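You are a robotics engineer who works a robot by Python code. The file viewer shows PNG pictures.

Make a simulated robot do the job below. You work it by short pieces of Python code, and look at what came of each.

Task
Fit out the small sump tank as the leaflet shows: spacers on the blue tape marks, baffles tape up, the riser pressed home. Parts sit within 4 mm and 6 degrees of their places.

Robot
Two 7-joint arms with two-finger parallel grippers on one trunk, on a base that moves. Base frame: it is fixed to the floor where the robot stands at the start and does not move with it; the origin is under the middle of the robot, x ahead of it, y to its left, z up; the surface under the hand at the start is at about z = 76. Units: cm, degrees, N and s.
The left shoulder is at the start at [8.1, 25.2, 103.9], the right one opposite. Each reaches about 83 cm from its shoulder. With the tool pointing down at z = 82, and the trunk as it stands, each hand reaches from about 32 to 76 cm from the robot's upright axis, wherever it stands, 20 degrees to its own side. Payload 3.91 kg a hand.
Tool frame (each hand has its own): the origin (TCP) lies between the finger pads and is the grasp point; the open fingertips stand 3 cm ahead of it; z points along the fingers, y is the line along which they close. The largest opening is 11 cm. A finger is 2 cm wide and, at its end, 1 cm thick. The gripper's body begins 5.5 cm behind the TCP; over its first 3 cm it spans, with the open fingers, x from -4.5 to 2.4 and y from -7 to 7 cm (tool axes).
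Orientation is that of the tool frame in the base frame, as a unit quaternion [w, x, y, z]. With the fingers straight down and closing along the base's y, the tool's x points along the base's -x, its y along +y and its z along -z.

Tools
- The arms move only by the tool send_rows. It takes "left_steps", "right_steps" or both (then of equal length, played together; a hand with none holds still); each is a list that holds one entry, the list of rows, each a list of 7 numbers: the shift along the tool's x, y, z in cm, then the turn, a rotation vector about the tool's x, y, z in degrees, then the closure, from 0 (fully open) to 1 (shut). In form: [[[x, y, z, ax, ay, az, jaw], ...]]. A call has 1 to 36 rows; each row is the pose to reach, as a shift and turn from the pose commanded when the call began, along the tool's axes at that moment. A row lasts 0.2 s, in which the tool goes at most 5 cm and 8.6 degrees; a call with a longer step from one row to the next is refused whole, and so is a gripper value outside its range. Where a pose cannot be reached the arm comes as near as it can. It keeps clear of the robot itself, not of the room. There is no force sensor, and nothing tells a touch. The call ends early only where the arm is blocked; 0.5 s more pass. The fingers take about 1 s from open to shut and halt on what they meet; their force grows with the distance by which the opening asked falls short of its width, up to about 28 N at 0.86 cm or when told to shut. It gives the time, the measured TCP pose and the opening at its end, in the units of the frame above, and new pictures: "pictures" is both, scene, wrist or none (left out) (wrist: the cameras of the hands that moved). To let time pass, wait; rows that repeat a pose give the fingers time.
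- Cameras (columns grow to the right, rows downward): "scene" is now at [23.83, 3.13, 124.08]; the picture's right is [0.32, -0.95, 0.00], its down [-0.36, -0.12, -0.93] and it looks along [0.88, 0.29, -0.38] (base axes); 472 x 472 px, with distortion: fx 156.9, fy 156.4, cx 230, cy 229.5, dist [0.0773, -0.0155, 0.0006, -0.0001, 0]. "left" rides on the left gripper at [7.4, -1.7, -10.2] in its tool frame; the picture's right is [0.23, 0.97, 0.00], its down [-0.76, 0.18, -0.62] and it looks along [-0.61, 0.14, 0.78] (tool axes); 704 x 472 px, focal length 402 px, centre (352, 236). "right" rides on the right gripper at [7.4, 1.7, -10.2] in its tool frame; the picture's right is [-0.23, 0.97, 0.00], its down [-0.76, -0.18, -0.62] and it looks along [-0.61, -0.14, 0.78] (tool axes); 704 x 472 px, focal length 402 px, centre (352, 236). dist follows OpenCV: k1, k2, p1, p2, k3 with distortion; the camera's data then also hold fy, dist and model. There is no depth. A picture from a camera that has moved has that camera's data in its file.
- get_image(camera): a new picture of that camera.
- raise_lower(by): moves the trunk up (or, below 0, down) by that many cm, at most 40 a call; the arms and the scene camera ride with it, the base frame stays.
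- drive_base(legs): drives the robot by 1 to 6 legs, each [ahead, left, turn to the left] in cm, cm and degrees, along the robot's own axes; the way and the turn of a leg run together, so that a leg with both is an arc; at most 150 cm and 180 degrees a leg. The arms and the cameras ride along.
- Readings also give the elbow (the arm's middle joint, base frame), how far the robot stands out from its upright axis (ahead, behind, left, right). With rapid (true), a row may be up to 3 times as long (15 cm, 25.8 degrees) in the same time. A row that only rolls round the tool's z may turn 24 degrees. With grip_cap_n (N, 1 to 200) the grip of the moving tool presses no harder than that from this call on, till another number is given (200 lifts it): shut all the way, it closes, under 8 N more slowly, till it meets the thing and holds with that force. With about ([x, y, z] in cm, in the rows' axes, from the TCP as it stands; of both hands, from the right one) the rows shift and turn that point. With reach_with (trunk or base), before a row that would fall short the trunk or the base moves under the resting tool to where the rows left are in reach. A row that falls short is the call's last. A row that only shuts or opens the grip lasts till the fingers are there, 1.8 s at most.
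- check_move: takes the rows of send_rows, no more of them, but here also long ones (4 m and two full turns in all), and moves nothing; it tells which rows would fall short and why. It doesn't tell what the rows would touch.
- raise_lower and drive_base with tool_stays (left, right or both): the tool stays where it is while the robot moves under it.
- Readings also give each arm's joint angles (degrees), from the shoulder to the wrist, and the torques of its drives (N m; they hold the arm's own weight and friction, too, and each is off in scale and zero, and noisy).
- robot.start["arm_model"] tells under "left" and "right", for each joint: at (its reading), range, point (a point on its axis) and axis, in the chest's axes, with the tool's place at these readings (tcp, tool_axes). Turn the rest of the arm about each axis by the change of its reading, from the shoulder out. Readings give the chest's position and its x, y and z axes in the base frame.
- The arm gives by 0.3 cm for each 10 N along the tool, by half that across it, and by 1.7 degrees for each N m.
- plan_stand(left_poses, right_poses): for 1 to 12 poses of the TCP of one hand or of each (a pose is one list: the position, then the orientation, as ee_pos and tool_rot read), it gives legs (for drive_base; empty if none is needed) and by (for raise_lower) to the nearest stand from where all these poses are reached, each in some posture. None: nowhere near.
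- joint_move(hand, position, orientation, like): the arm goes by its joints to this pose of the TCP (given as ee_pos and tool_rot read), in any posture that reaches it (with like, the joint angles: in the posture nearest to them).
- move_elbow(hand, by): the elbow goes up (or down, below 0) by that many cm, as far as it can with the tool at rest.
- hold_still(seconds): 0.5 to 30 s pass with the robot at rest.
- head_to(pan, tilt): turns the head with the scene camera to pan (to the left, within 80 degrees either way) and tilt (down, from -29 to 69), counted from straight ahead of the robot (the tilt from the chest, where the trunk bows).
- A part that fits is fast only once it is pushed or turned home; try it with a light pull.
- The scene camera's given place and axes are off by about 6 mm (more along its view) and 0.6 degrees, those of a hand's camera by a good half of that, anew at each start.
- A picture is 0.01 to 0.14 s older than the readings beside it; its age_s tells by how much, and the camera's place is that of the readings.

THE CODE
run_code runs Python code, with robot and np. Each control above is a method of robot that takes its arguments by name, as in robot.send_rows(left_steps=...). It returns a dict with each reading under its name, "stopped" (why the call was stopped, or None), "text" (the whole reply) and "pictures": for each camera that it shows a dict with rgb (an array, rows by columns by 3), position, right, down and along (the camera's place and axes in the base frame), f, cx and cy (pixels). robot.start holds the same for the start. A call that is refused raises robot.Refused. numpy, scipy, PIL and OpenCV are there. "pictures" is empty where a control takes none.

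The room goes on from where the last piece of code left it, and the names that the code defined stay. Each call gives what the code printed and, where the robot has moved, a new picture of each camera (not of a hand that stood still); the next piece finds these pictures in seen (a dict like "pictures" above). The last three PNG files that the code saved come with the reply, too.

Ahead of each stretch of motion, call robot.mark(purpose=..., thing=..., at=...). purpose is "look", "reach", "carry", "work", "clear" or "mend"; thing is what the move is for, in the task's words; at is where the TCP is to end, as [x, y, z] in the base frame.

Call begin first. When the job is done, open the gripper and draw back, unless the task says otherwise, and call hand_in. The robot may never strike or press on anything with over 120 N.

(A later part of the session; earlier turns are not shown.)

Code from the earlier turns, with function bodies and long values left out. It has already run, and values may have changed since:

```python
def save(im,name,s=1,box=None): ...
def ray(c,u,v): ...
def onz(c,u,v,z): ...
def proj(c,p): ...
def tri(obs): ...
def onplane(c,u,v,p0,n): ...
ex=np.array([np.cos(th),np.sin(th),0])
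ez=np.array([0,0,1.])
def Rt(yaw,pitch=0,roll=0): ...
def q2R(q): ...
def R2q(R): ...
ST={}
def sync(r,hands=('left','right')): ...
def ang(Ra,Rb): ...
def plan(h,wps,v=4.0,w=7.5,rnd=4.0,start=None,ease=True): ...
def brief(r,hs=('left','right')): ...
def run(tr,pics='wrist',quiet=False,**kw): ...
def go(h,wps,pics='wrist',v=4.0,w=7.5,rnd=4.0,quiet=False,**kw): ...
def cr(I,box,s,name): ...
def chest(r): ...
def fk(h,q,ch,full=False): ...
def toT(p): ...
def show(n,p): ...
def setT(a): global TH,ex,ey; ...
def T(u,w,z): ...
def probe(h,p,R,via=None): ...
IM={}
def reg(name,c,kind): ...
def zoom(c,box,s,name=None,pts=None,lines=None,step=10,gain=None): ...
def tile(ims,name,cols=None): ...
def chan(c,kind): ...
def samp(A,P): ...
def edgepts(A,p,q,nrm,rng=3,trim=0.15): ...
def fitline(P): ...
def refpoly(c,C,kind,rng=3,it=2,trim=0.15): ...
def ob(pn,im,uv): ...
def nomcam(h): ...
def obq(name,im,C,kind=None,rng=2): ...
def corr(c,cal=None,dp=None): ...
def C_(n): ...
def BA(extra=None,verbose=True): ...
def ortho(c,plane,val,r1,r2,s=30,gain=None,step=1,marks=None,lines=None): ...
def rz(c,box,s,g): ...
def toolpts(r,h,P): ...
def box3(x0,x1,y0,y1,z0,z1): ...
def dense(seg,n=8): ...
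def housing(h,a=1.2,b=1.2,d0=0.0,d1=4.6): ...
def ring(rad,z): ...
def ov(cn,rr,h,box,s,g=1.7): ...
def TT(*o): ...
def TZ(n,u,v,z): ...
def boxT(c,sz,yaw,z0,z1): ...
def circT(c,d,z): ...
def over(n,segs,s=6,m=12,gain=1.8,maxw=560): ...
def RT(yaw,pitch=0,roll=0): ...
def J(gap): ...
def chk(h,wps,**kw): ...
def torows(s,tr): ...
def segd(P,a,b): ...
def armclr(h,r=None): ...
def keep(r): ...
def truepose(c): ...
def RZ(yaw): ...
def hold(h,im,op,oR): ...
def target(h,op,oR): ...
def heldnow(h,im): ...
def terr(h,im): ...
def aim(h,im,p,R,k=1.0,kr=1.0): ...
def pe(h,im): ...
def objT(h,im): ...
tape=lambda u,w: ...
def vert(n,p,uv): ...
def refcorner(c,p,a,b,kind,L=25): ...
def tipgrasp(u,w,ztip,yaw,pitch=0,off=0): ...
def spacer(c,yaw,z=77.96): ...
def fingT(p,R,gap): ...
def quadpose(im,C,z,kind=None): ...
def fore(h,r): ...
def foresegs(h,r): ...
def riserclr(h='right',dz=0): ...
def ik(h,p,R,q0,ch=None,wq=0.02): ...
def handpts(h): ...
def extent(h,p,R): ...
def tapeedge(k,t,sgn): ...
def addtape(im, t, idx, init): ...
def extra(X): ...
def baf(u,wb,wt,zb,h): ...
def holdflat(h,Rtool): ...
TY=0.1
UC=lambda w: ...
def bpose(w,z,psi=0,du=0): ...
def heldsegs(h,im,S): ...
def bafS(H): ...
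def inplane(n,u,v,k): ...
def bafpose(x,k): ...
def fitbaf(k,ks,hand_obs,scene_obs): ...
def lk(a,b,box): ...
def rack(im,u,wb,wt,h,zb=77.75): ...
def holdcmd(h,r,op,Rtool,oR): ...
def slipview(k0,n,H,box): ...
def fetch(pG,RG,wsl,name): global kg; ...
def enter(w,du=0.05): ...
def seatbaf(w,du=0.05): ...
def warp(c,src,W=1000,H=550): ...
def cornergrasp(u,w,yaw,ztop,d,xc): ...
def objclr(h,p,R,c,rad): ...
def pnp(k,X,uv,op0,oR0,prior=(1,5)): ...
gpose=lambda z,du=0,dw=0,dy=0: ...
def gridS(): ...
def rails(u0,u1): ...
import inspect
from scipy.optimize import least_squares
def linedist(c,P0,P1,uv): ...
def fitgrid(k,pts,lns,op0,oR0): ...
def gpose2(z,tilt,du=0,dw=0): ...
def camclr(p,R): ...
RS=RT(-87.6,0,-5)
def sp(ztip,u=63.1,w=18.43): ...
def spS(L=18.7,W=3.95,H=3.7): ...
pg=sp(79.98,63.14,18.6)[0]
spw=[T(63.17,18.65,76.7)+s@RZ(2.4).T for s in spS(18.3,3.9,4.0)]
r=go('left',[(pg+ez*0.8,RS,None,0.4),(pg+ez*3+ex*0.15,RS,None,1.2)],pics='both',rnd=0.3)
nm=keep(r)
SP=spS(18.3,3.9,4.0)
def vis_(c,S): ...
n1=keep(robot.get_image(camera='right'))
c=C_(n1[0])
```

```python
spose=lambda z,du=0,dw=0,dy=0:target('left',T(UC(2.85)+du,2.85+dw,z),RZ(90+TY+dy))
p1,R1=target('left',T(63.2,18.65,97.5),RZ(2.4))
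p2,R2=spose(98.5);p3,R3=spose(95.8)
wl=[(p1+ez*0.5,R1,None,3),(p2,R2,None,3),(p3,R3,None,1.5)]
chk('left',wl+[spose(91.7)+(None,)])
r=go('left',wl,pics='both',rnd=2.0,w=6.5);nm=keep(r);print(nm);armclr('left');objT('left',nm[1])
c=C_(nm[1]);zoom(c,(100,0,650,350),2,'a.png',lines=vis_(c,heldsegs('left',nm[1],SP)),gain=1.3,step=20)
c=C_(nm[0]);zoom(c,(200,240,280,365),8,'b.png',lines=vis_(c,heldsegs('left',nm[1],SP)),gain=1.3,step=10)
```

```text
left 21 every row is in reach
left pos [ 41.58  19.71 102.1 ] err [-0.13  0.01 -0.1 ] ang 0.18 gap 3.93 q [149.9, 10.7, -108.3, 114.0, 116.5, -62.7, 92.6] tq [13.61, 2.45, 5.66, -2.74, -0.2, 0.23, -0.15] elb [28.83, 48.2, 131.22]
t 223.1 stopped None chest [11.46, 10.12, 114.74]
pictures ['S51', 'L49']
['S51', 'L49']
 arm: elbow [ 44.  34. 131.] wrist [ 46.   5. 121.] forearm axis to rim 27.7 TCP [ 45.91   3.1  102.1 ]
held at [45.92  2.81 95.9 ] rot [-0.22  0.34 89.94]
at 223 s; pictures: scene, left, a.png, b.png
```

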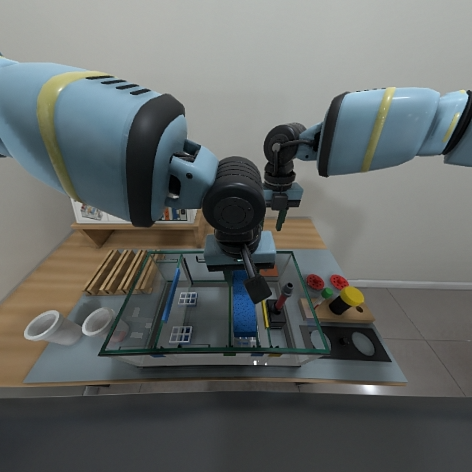

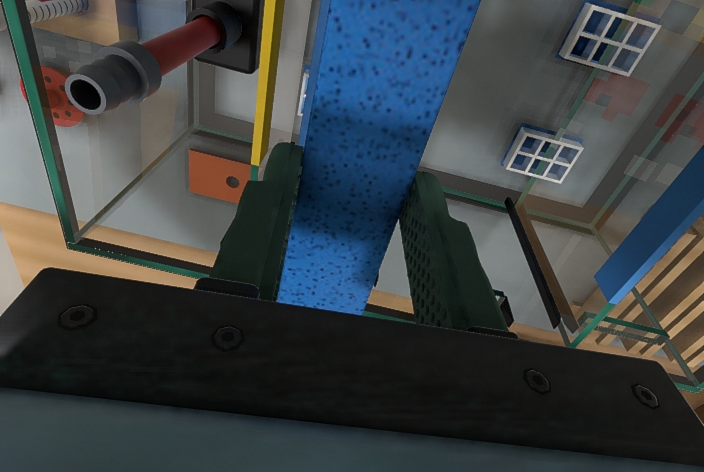

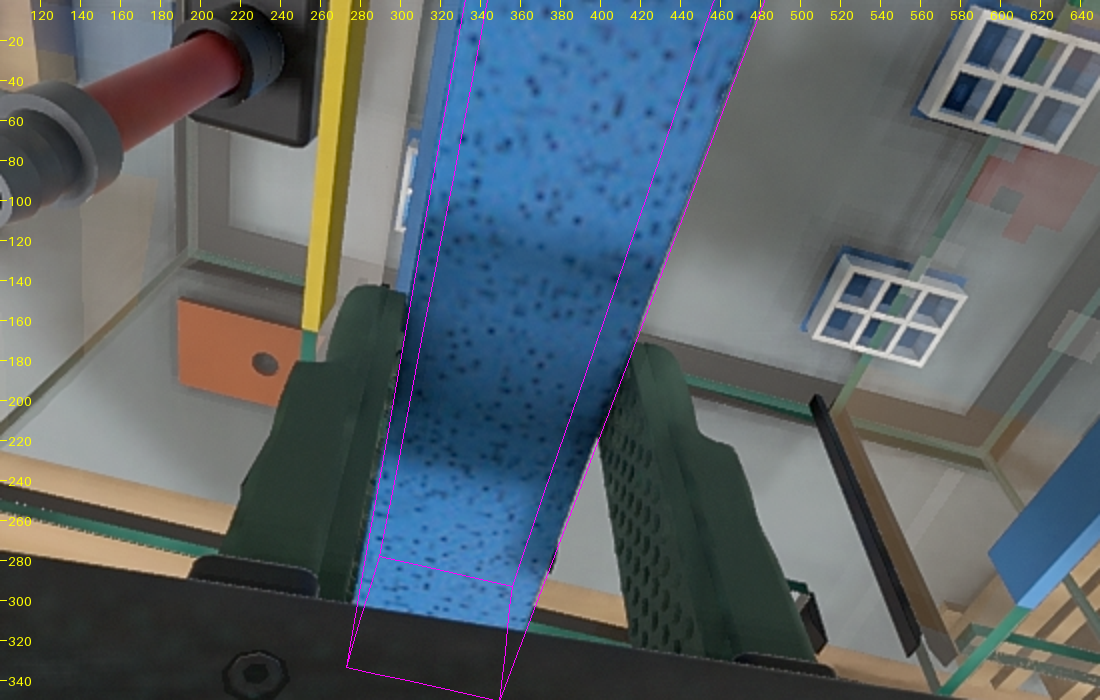

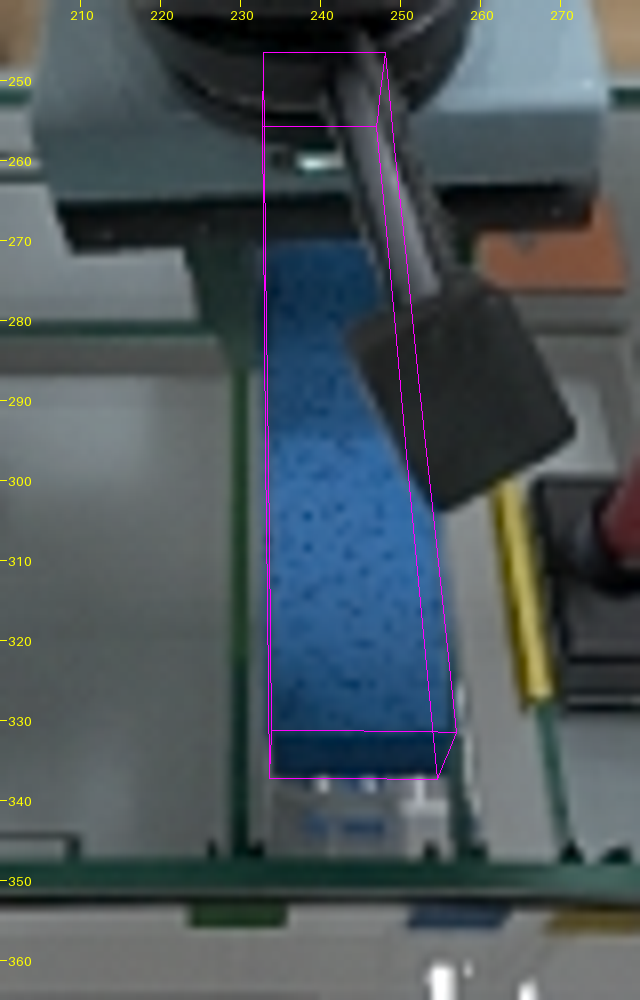

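```python
p,R=spose(91.68,0,0.04)
r=go('left',[(p,R,None)],pics='both',v=0.9);nm=keep(r);print(nm);objT('left',nm[1])
c=C_(nm[1]);zoom(c,(100,0,650,350),2,'a.png',lines=vis_(c,heldsegs('left',nm[1],SP)),gain=1.3,step=20)
c=C_(nm[0]);zoom(c,(200,260,280,365),8,'b.png',lines=vis_(c,heldsegs('left',nm[1],SP)),gain=1.3,step=10)
```

```text
left pos [41.6  19.7  98.13] err [-0.1  -0.03  0.05] ang 0.28 gap 3.93 q [146.4, 9.1, -111.8, 115.2, 111.1, -58.8, 95.4] tq [13.96, 2.3, 5.68, -2.07, -0.22, 0.23, -0.11] elb [30.13, 47.48, 129.22]
t 224.7 stopped None chest [11.47, 10.13, 114.74]
pictures ['S52', 'L50']
['S52', 'L50']
held at [45.97  2.7  91.73] rot [-0.26  0.39 89.97]
at 225 s; pictures: scene, left, a.png, b.png
```

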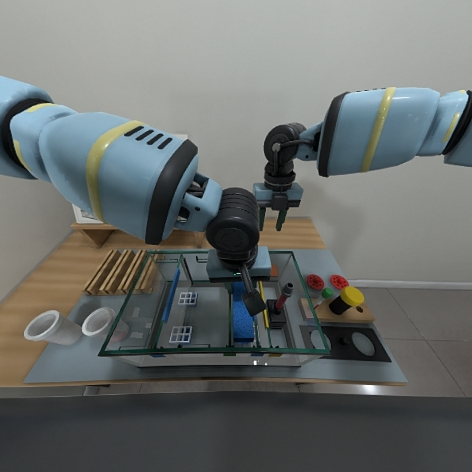

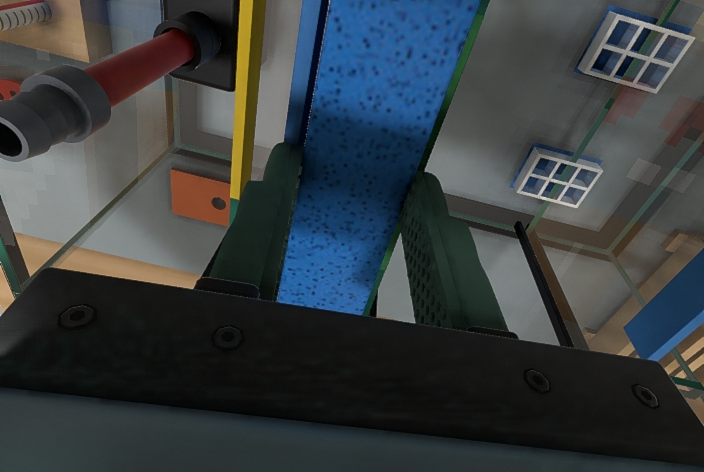

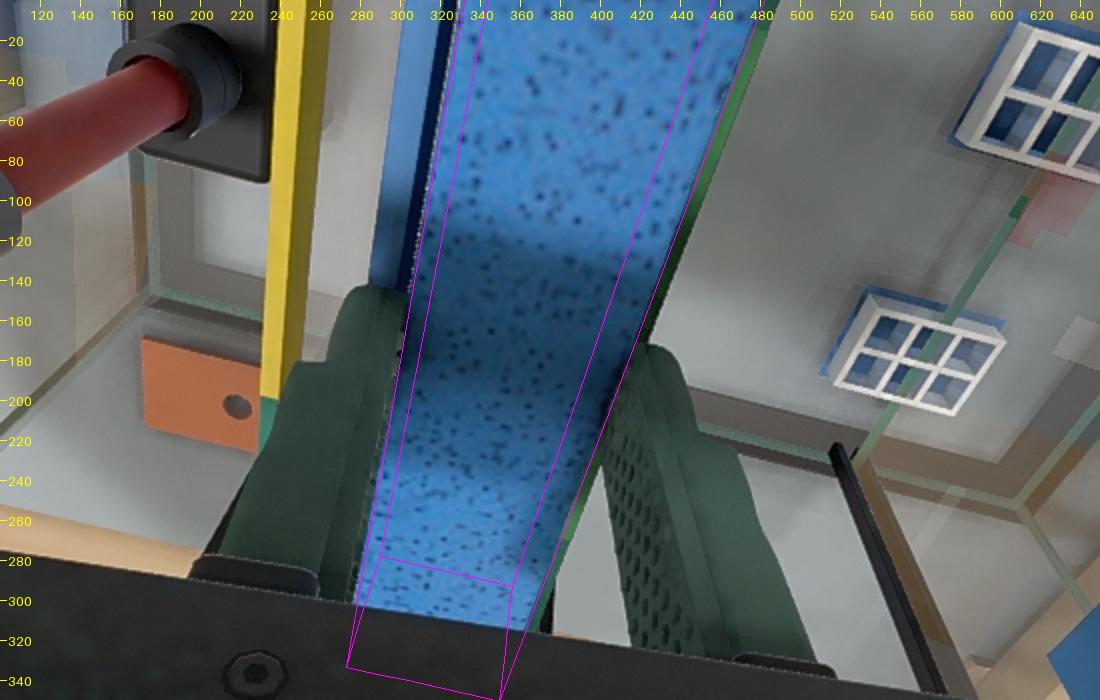

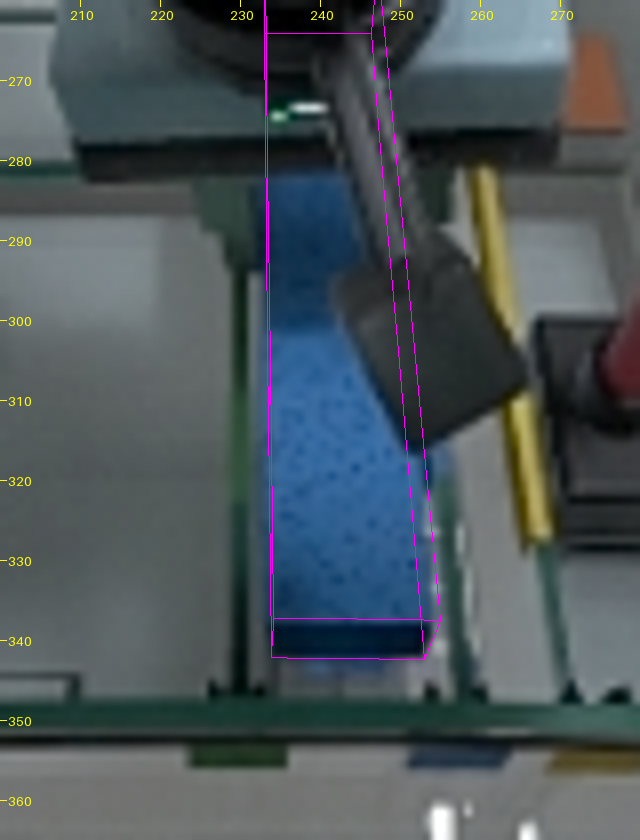

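```python
p,R=ST['left']['p'].copy(),ST['left']['R'].copy()
robot.mark(purpose='clear',thing='sponge',at=[float(x) for x in T(45,12,108)])
r=go('left',[(p,R,J(4.9))],pics=None)
r=go('left',[(p+ez*3,R,J(5.2),2),(T(45,12,108),RT(0),J(6.5))],pics='both',rnd=2);nm=keep(r);print(nm)
spF=[T(UC(2.85),2.85,90.35)+s@RZ(90+TY).T for s in SP]
c=C_(nm[1]);zoom(c,(0,0,704,350),2,'a.png',lines=vis_(c,spF),gain=1.3,step=50)
c=C_(nm[0]);zoom(c,(200,250,280,365),8,'b.png',lines=vis_(c,spF),gain=1.3,step=10)
```

```text
left pos [41.6  19.67 98.12] err [-0.1  -0.06  0.04] ang 0.26 gap 4.92 q [146.5, 8.8, -111.8, 114.9, 111.3, -59.2, 95.3] tq [14.62, 2.69, 5.66, -2.19, -0.08, 0.16, -0.14] elb [30.38, 47.39, 129.21]
t 225.2 stopped None chest [11.47, 10.12, 114.74]
left pos [ 37.54  27.69 108.09] err [0.07 0.03 0.09] ang 0.26 gap 6.52 q [153.5, 25.5, -102.0, 121.1, 120.9, -78.0, 88.4] tq [12.56, 0.74, 5.38, -3.03, -0.18, 0.06, -0.15] elb [22.81, 54.63, 131.73]
t 227.1 stopped None chest [11.54, 10.2, 114.46]
pictures ['S53', 'L51']
['S53', 'L51']
at 227 s; pictures: scene, left, a.png, b.png
```

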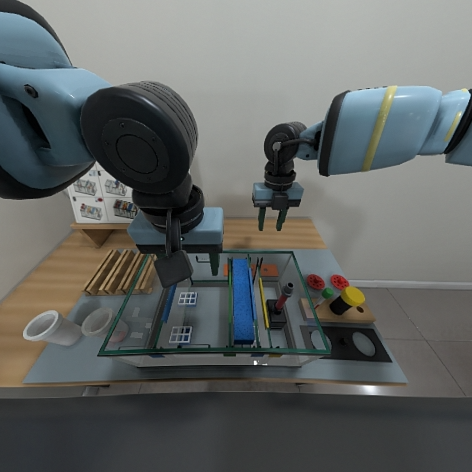

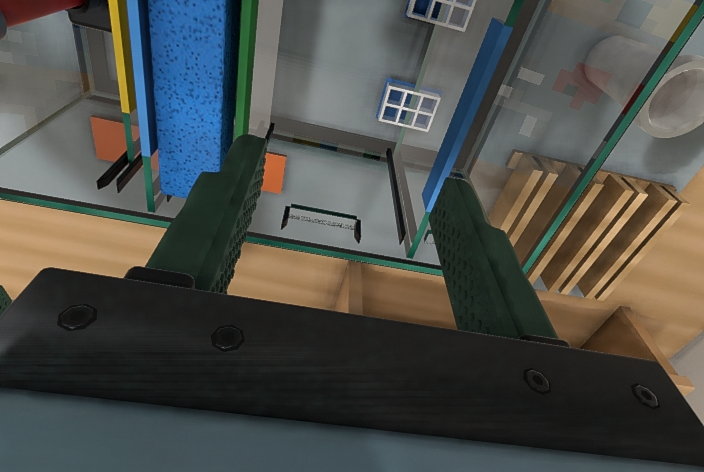

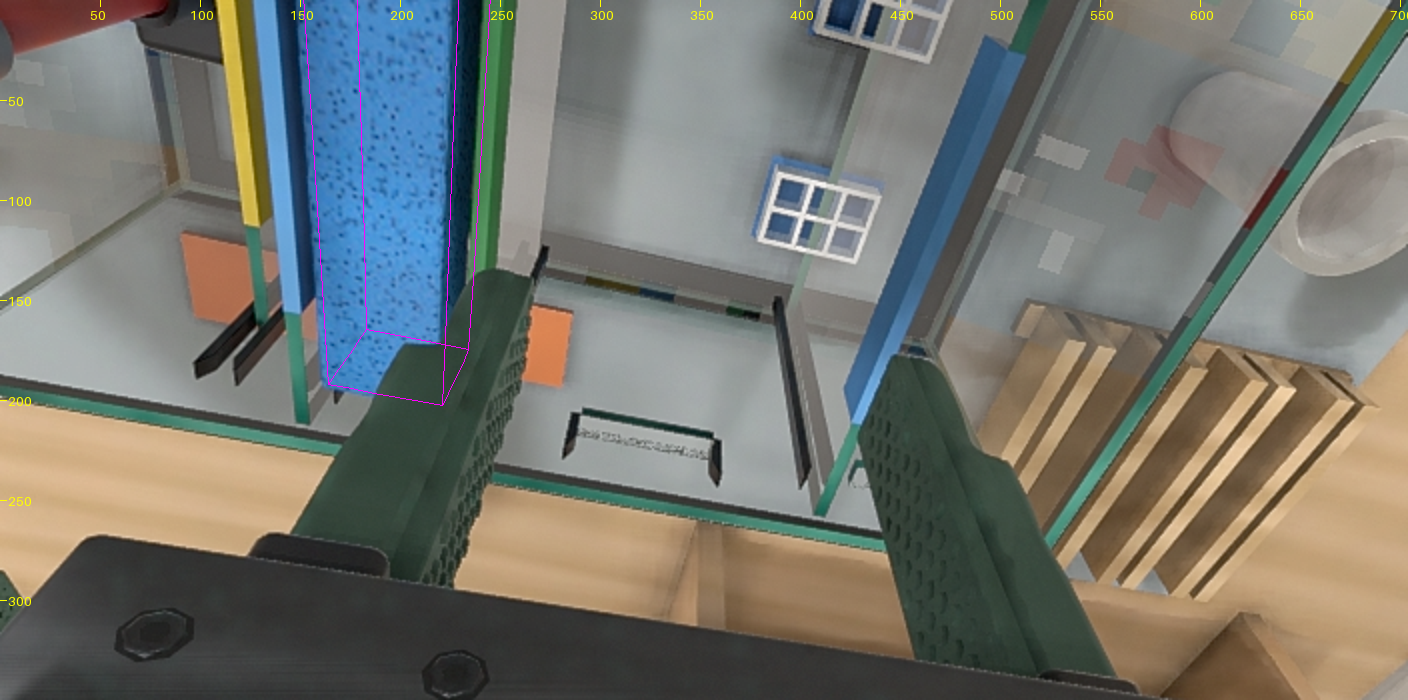

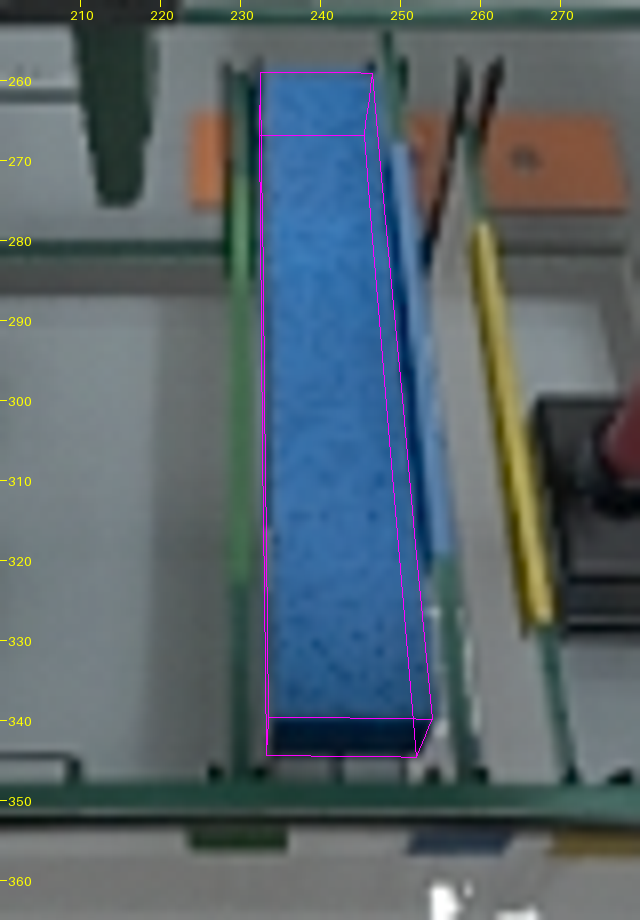

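```python
a=zoom(C_('L51'),(270,190,375,255),10,gain=1.6,step=10)
b=zoom(C_('S52'),(170,335,220,356),20,gain=1.6,step=5)
tile([a,b],'a.png',cols=1)
vis=[]
for n in IM:
    c=C_(n)
    if c.get('kind') in('left','right'):
        P=np.array([T(36,10,93),T(36,15.3,93),T(55.8,10,93),T(55.8,15.3,93),T(36,20.7,93),T(36,26.7,93),T(55.8,20.7,93),T(55.8,26.7,93)])
        fr=((P-c['position'])@c['along']>3)
        q=proj(c,P);ok=fr&(q[:,0]>0)&(q[:,0]<704)&(q[:,1]>0)&(q[:,1]<300)
        if ok.sum()>=2: print(n,toT(c['position']).round(0),ok.astype(int))
```

```text
L0 [ 42.  31. 119.] [0 0 1 1 0 0 1 1]
L3 [ 38.  29. 122.] [0 0 1 1 0 0 1 1]
L4 [ 38.  29. 132.] [0 0 1 1 0 0 1 1]
R5 [ 50.  -4. 130.] [0 0 1 1 0 0 1 0]
L21 [ 58.   1. 117.] [1 1 0 0 0 0 0 0]
L22 [ 58.   1. 117.] [1 1 0 0 0 0 0 0]
L23 [ 58.   1. 117.] [1 1 0 0 0 0 0 0]
L24 [ 59.   2. 116.] [1 1 0 0 0 0 0 0]
L25 [ 60.  -1. 112.] [1 1 0 0 0 0 0 0]
L31 [ 53.   9. 120.] [1 1 0 0 1 0 0 0]
L32 [ 53.   7. 115.] [1 1 0 0 1 0 0 0]
L36 [ 53.   3. 121.] [1 1 0 0 1 0 0 0]
L37 [ 53.   2. 117.] [1 1 0 0 1 0 0 0]
L41 [ 53.  22. 121.] [1 1 0 0 1 1 0 0]
L42 [ 53.  21. 117.] [1 1 0 0 1 1 0 0]
L44 [ 62.  38. 111.] [0 0 0 0 0 0 1 1]
R46 [ 71.  -7. 111.] [0 0 1 1 0 0 0 0]
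R47 [ 71.  -7. 111.] [0 0 1 1 0 0 0 0]
R48 [ 71.  -7. 111.] [0 0 1 1 0 0 0 0]
L51 [ 38.  10. 118.] [0 0 1 1 0 0 1 1]
at 227 s; pictures: a.png
```

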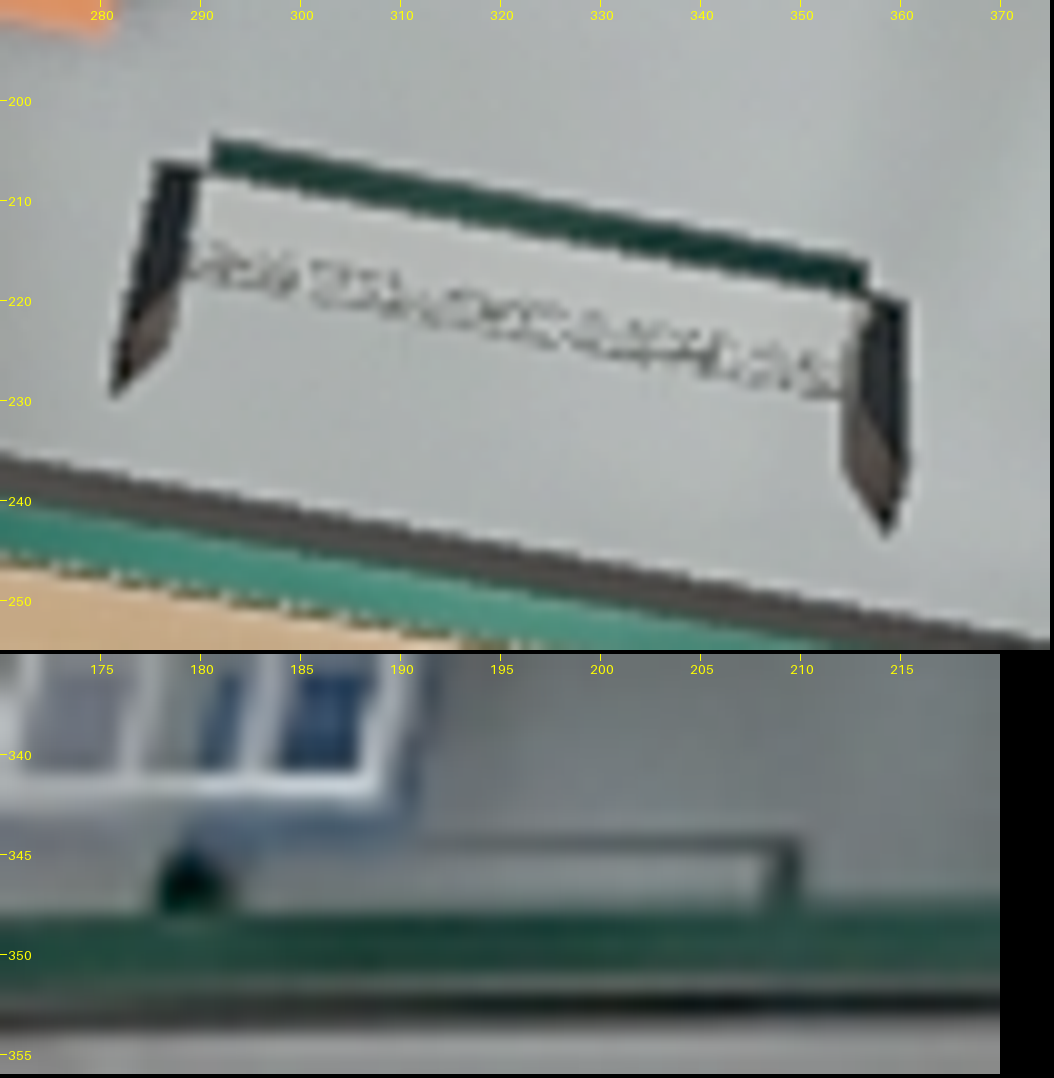

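```python
print('L51 ledge top front corners',[TZ('L51',*uv,92.75).round(2) for uv in((290.2,207.3),(356.6,219.6))])
print('stop tops',[TZ('L51',*uv,94.3).round(2) for uv in((281,229.5),(358.6,243.5))])
print('scene near stops',[TZ('S52',x,346,93.3).round(2) for x in (178,181,208.2,210)])
def ledS(u0,u1,w0,w1,z):
    return [dense(np.array([T(u0,w0,z),T(u1,w0,z),T(u1,w1,z),T(u0,w1,z)]),4)]
ln=ledS(35.42,36.5,9.9,15.2,92.75);lf=ledS(56.42,55.3,9.9,15.2,92.75)
bn=ledS(35.42,36.5,20.6,26.8,92.75);bf=ledS(56.42,55.3,20.6,26.8,92.75)
tile([over(n,ln,s=6,m=22,maxw=520) for n in ('L25','L32','L42')]+[over(n,lf,s=6,m=22,maxw=520) for n in ('L51','R46','L3')],'a.png',cols=3)
tile([over(n,bn,s=6,m=22,maxw=520) for n in ('L41','L42')]+[over(n,bf,s=6,m=22,maxw=520) for n in ('L44','L3','L0')],'b.png',cols=3)
```

```text
L51 ledge top front corners [array([55.42,  9.57, 92.75]), array([55.39, 14.77, 92.75])]
stop tops [array([56.48,  9.21, 94.3 ]), array([56.46, 15.18, 94.3 ])]
scene near stops [array([36.01, 15.45, 93.3 ]), array([36.  , 14.87, 93.3 ]), array([35.95,  9.66, 93.3 ]), array([35.95,  9.31, 93.3 ])]
at 227 s; pictures: a.png, b.png
```

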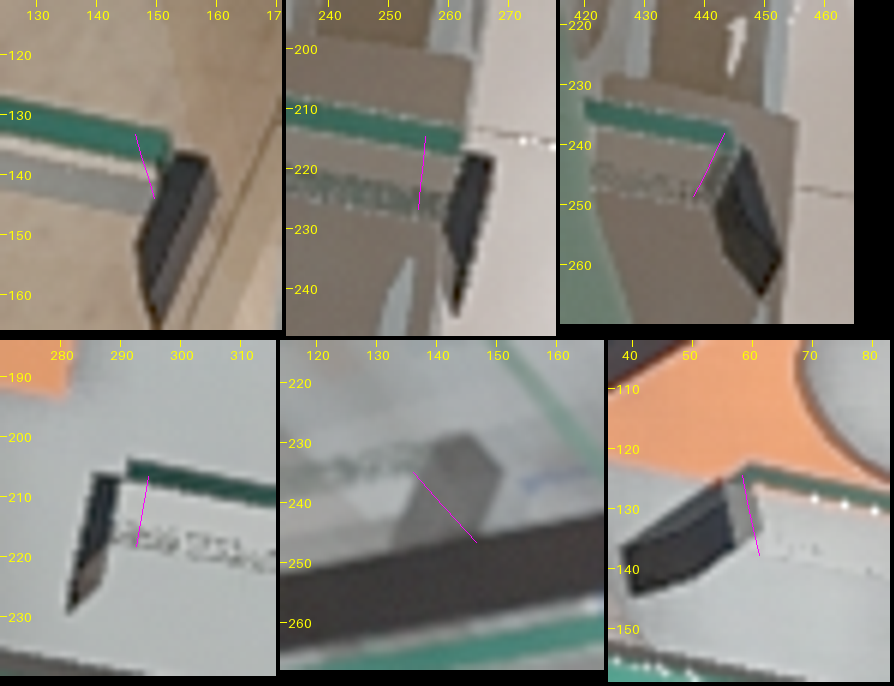

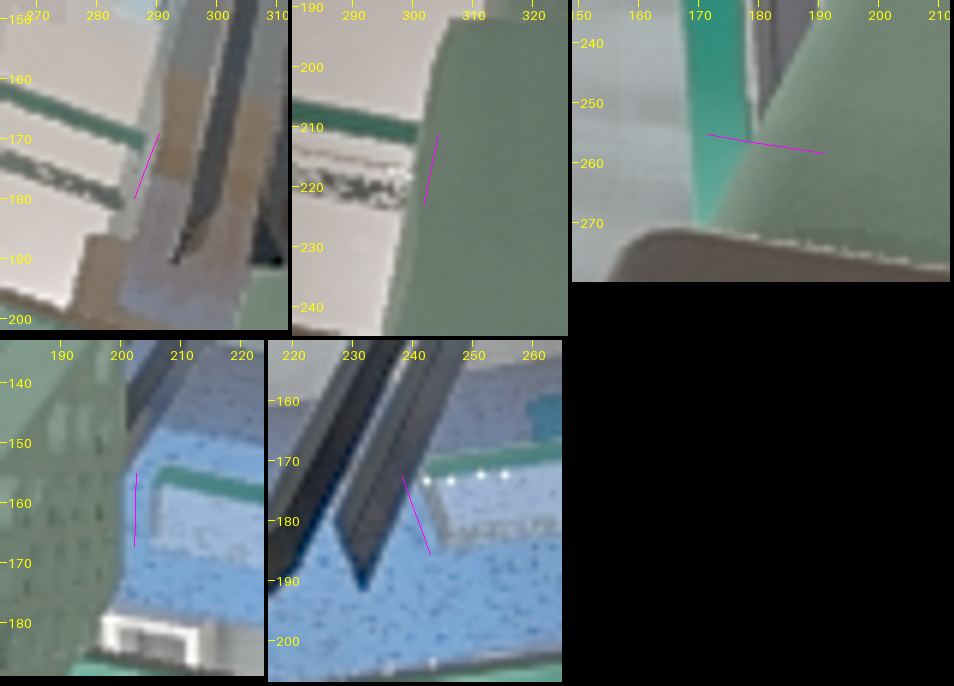

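```python
def poly(*P,n=6):
    P=np.array(P);return np.concatenate([np.linspace(P[i],P[i+1],n) for i in range(len(P)-1)])
def views(P,lim=330,need=None):
    out=[]
    for n in IM:
        c=C_(n)
        if c.get('kind') in('left','right'):
            fr=((P-c['position'])@c['along']>3);q=np.atleast_2d(proj(c,P));ok=fr&(q[:,0]>0)&(q[:,0]<704)&(q[:,1]>0)&(q[:,1]<lim)
            if ok.sum()>=(need or len(P)): out.append(n);print(n,toT(c['position']).round(0),'d %.0f'%np.linalg.norm(P.mean(0)-c['position']),q.mean(0).round(0))
    return out
print('socks');views(np.array([T(44,37,88),T(44,48,88)]),need=1)
print('knob');views(np.array([T(61.9,-2.3,78.5)]))
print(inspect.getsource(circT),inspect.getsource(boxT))
tile([zoom(C_('S50'),(15,295,130,355),8,gain=1.0,step=10)],'a.png')
```

```text
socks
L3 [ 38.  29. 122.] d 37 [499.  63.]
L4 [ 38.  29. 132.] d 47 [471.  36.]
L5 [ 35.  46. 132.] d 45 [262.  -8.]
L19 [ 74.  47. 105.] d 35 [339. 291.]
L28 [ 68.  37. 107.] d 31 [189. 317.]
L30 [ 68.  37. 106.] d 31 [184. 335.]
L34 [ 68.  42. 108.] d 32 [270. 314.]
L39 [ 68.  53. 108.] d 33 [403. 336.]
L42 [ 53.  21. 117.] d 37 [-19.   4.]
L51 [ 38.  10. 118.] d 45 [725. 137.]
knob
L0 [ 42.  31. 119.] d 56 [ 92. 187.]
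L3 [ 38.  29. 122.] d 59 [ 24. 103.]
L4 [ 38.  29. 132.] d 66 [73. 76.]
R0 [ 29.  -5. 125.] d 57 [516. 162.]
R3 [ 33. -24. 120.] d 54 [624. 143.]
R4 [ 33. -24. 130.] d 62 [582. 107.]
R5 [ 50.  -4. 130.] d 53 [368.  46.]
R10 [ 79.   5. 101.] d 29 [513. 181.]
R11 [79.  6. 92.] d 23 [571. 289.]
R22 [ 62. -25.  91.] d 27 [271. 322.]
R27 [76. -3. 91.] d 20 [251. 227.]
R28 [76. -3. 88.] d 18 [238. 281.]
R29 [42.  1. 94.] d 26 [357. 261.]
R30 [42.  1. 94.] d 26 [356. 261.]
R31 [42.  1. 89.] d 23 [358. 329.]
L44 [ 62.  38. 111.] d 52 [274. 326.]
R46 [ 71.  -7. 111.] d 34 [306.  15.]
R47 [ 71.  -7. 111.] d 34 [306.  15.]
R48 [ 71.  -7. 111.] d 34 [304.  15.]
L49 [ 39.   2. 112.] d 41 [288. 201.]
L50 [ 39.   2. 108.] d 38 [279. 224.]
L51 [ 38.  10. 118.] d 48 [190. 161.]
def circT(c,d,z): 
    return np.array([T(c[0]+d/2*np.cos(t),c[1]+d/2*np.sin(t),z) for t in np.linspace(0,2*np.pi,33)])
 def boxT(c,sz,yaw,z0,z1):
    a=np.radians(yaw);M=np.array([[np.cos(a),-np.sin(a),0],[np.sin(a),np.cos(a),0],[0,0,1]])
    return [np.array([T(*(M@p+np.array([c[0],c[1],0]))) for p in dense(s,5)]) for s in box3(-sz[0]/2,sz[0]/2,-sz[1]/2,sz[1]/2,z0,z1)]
at 227 s; pictures: a.png
```

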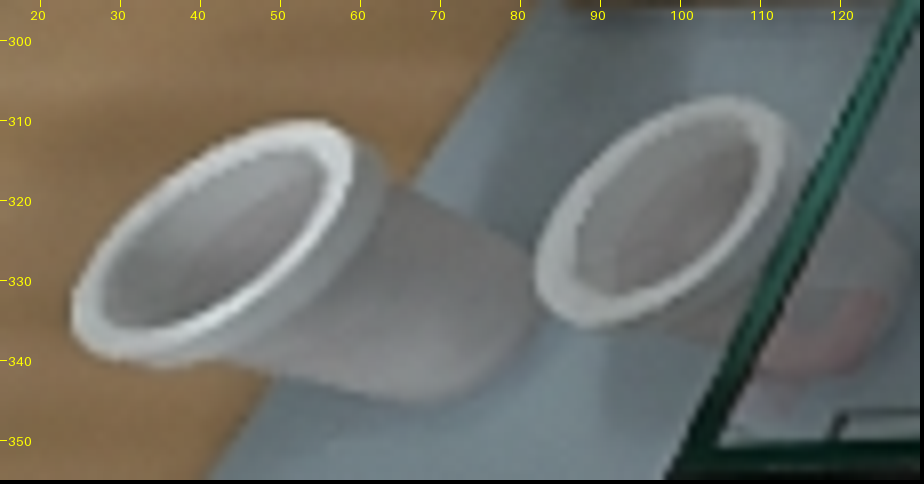

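```python
tile([zoom(C_('L3'),(370,0,640,160),2.6,step=20),zoom(C_('L19'),(220,190,460,330),3,step=20),zoom(C_('L4'),(370,0,600,120),3,step=20),zoom(C_('L51'),(570,20,704,150),3.4,step=20)],'a.png',cols=2)
tile([zoom(C_('R10'),(380,100,680,240),2.8,step=20),zoom(C_('R27'),(100,160,420,310),2.6,step=20),zoom(C_('R46'),(150,0,460,90),2.8,step=20),zoom(C_('R28'),(120,220,380,340),3,step=20)],'b.png',cols=2)
```

```text
at 227 s; pictures: a.png, b.png
```

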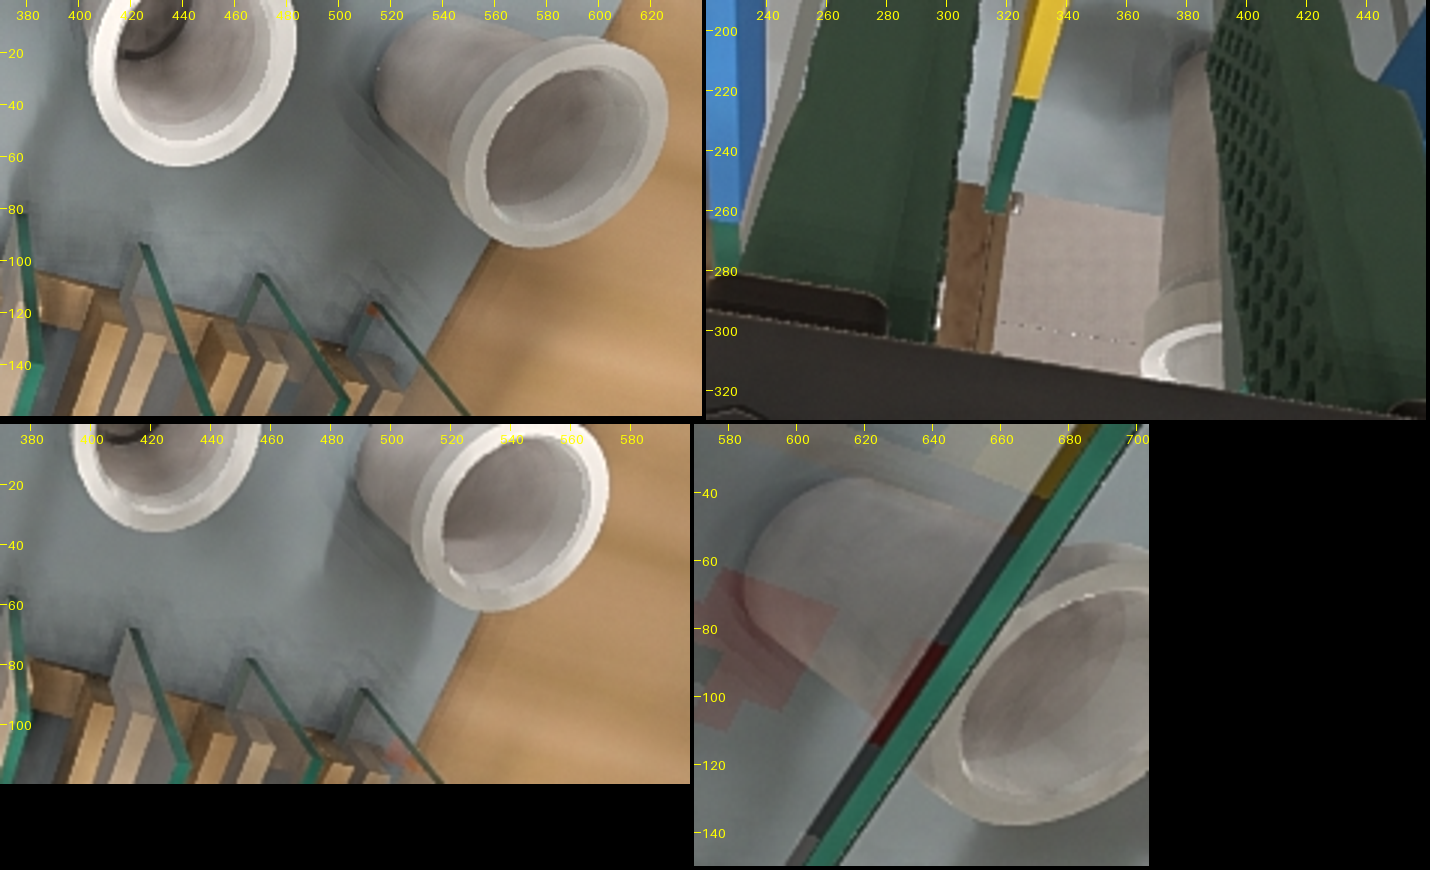

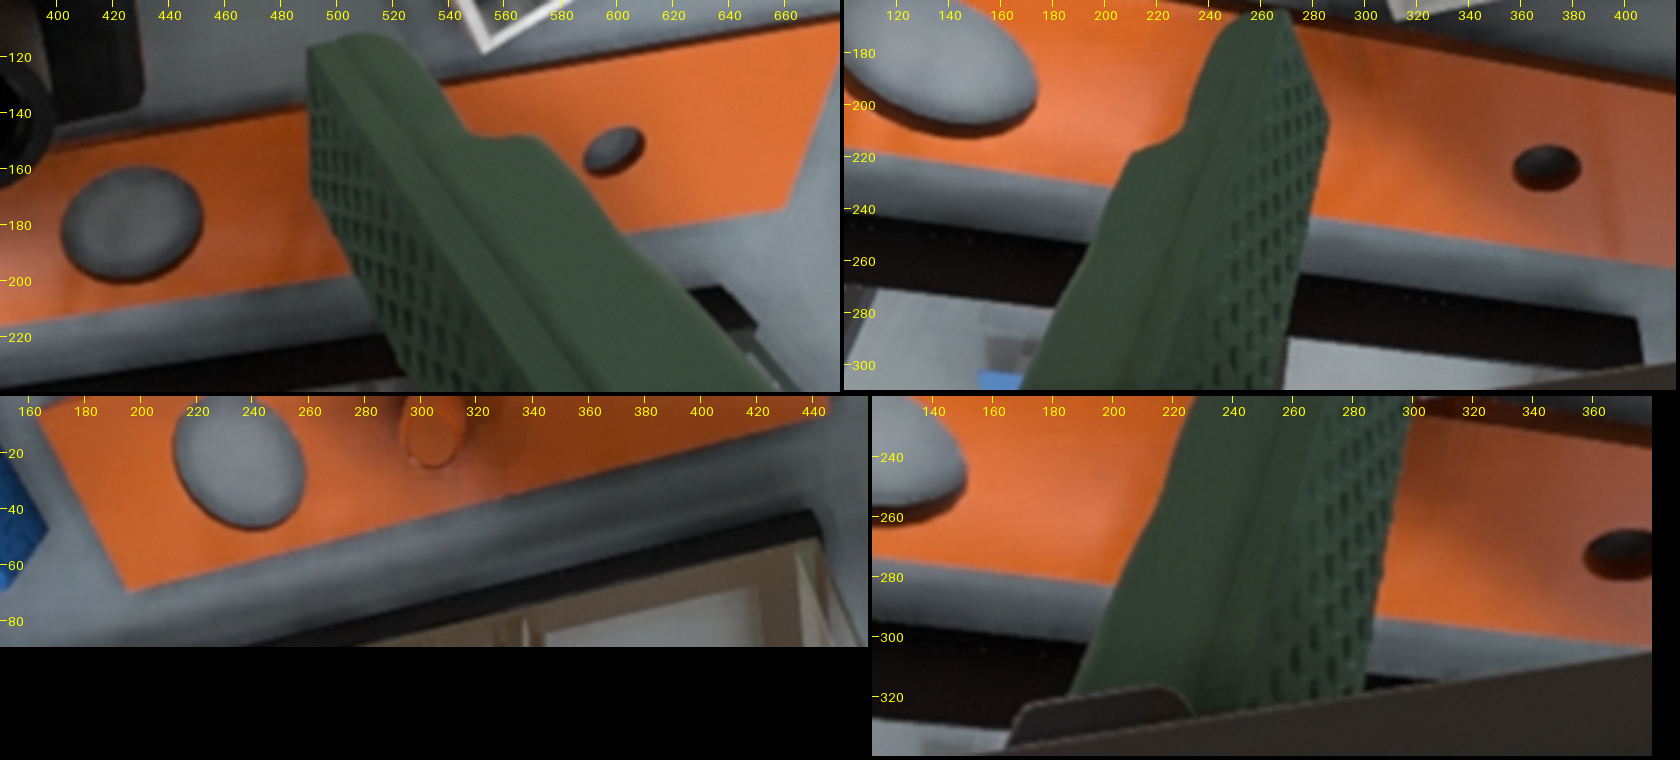

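```python
def circfit(obs,x0,fix=None):
    """obs: {im:[uv..]} ; x0=(u,w,d,z)"""
    def f(x):
        z=x[3] if fix is None else fix
        res=[]
        for n,L in obs.items():
            for uv in L:
                q=TZ(n,*uv,z);res.append(np.hypot(q[0]-x[0],q[1]-x[1])-x[2]/2)
        return np.r_[res,(x[3]-x0[3])*0.002]
    s=least_squares(f,np.array(x0,float));print('circle',s.x.round(2),'rms %.3f'%np.sqrt((s.fun**2).mean()));return s.x
s2=circfit({'L3':[(626.6,42),(597,14.5),(548.3,70),(575,95),(611,78),(564,35)],'L4':[(572.7,20),(534,62.3),(510.5,40),(559,48)],'S50':[(24,333),(59.2,314.5),(52,309.8),(31,339.6),(36,317.5),(48,331.5)]},(43,47,6.5,86))
s1=circfit({'L3':[(404,18),(483.5,13),(439,63.7),(470,49),(414,50)],'L4':[(394.3,3),(422,35.5),(455.6,2),(446,24)],'L51':[(665,138),(641,117),(693,127),(700,60.5),(663,77)],'S50':[(82,329),(106,306.8),(89,335.7),(112.7,312.5),(91,314)]},(43,37,6.5,86))
s1i=circfit({'L3':[(414.5,18),(475,13),(440,53.5)],'L51':[(649,108),(667,128),(691,69.5)]},(43,37,5,86),fix=s1[3])
s2i=circfit({'L3':[(557,64),(617,47),(594,27),(576,85)]},(43,47,5,86),fix=s2[3])
print('bottom',circfit({'L3':[(514.5,35),(522,16),(521,51)],'S50':[(68,345.2),(81.5,333),(77,341)]},(43,47,5,76.7),fix=76.7))
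print('plate corners',[TZ('R46',*uv,77.15).round(2) for uv in((195.7,70),(162,5),(440,8))],TZ('R10',660,174,77.15))
print('knob top R46',[TZ('R46',303.7,13,z).round(2) for z in (78.5,79,79.5)])
hb=circfit({'R46':[(212,18),(259,27),(241,47.5),(230,-2)],'R10':[(401.5,182),(452,177),(430,159),(424,201)]},(62,3,3.5,77.15),fix=77.15)
hs=circfit({'R10':[(588,156),(610,151),(603,144.8),(596,163)],'R27':[(357,224),(383,223),(370,215),(369,233)]},(62,-8,1.3,77.15),fix=77.15)
```

```text
circle [41.88 48.89  5.91 88.16] rms 0.072
circle [42.28 36.89  5.87 88.09] rms 0.064
circle [42.21 36.88  4.58 86.  ] rms 0.044
circle [41.86 48.9   4.44 86.  ] rms 0.034
circle [ -2648.26 -19642.03  39745.84     76.7 ] rms 0.721
bottom [ -2648.26 -19642.03  39745.84     76.7 ]
plate corners [array([59.67,  8.14, 77.15]), array([64.7 ,  8.11, 77.15]), array([ 59.6 , -12.11,  77.15])] [ 59.6  -12.71  77.15]
knob top R46 [array([62.09, -2.15, 78.5 ]), array([62.23, -2.23, 79.  ]), array([62.38, -2.3 , 79.5 ])]
circle [62.15  3.3   3.53 77.15] rms 0.070
circle [62.02 -8.22  1.37 77.15] rms 0.020
at 227 s; pictures: none, as the robot has not moved
```

```python
og=lambda zt,u=62.15,w=-2.3:tipgrasp(u,w,zt,-180,5)
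extent('right',*og(77.45))
wl=[(T(43,36,106),RT(-60),J(7.5)),(T(41.9,48.9,100),RT(-90),J(7.5))]
wr=[(og(94)[0]+ex*0.5,og(94)[1],J(3.6)),og(81.5)+(J(3.6),3)]
chk('left',wl);chk('right',wr+[og(77.45)+(None,)])
robot.mark(purpose='reach',thing='orange plate',at=[float(x) for x in og(77.45)[0]])
r=run({'left':plan('left',wl),'right':plan('right',wr)},'both');nm=keep(r);print(nm);armclr('left');armclr('right')
```

```text
hand spans [58.41 -8.1  85.71] [73.46  3.5  92.63]
left 13 every row is in reach
right 8 every row is in reach
left pos [ 20.97  60.72 100.07] err [-0.09 -0.13  0.07] ang 0.38 gap 7.48 q [139.8, 96.2, -99.9, 131.0, 96.9, -101.3, -54.5] tq [4.8, -3.94, 5.99, 0.23, -0.17, -0.06, -0.12] elb [-8.96, 65.17, 113.01]
right pos [58.84 20.71 84.43] err [-0.07 -0.02 -0.06] ang 0.31 gap 3.59 q [129.1, 12.5, -126.9, 83.7, -66.9, 60.9, 59.6] tq [19.07, 1.48, 6.68, -2.07, 0.02, 0.09, -0.1] elb [54.74, -4.86, 118.47]
t 230.2 stopped None chest [11.54, 10.37, 114.31]
pictures ['S54', 'R49', 'L52']
['S54', 'R49', 'L52']
 arm: elbow [ 16.  64. 113.] wrist [ 42.  49. 119.] forearm axis to rim 31.3 TCP [ 41.76  48.81 100.07]
 arm: elbow [ 49. -24. 119.] wrist [ 64.  -2. 103.] forearm axis to rim 10.2 TCP [62.34 -2.3  84.43]
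at 230 s; pictures: scene, right, left
```

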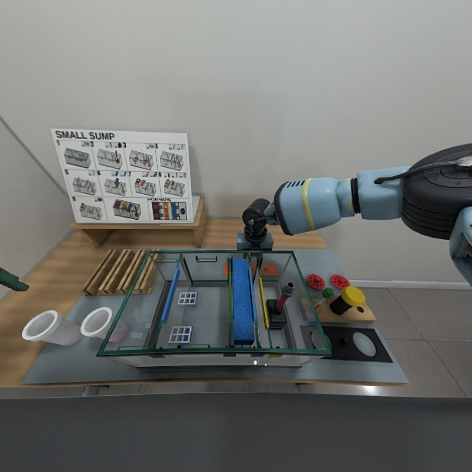

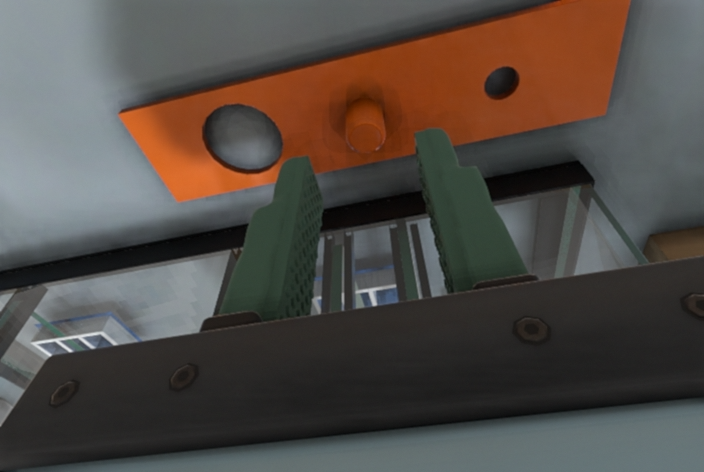

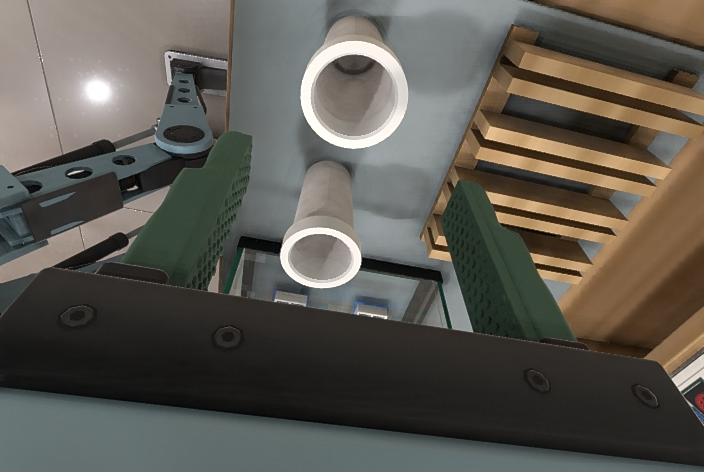

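```python
c=C_('R49')
tile([zoom(c,(105,90,300,215),4.5,gain=1.3,step=20),zoom(c,(335,85,400,165),7,gain=1.3,step=10),zoom(c,(470,0,650,130),4.3,gain=1.3,step=20)],'a.png',cols=2)
```

```text
at 230 s; pictures: a.png
```

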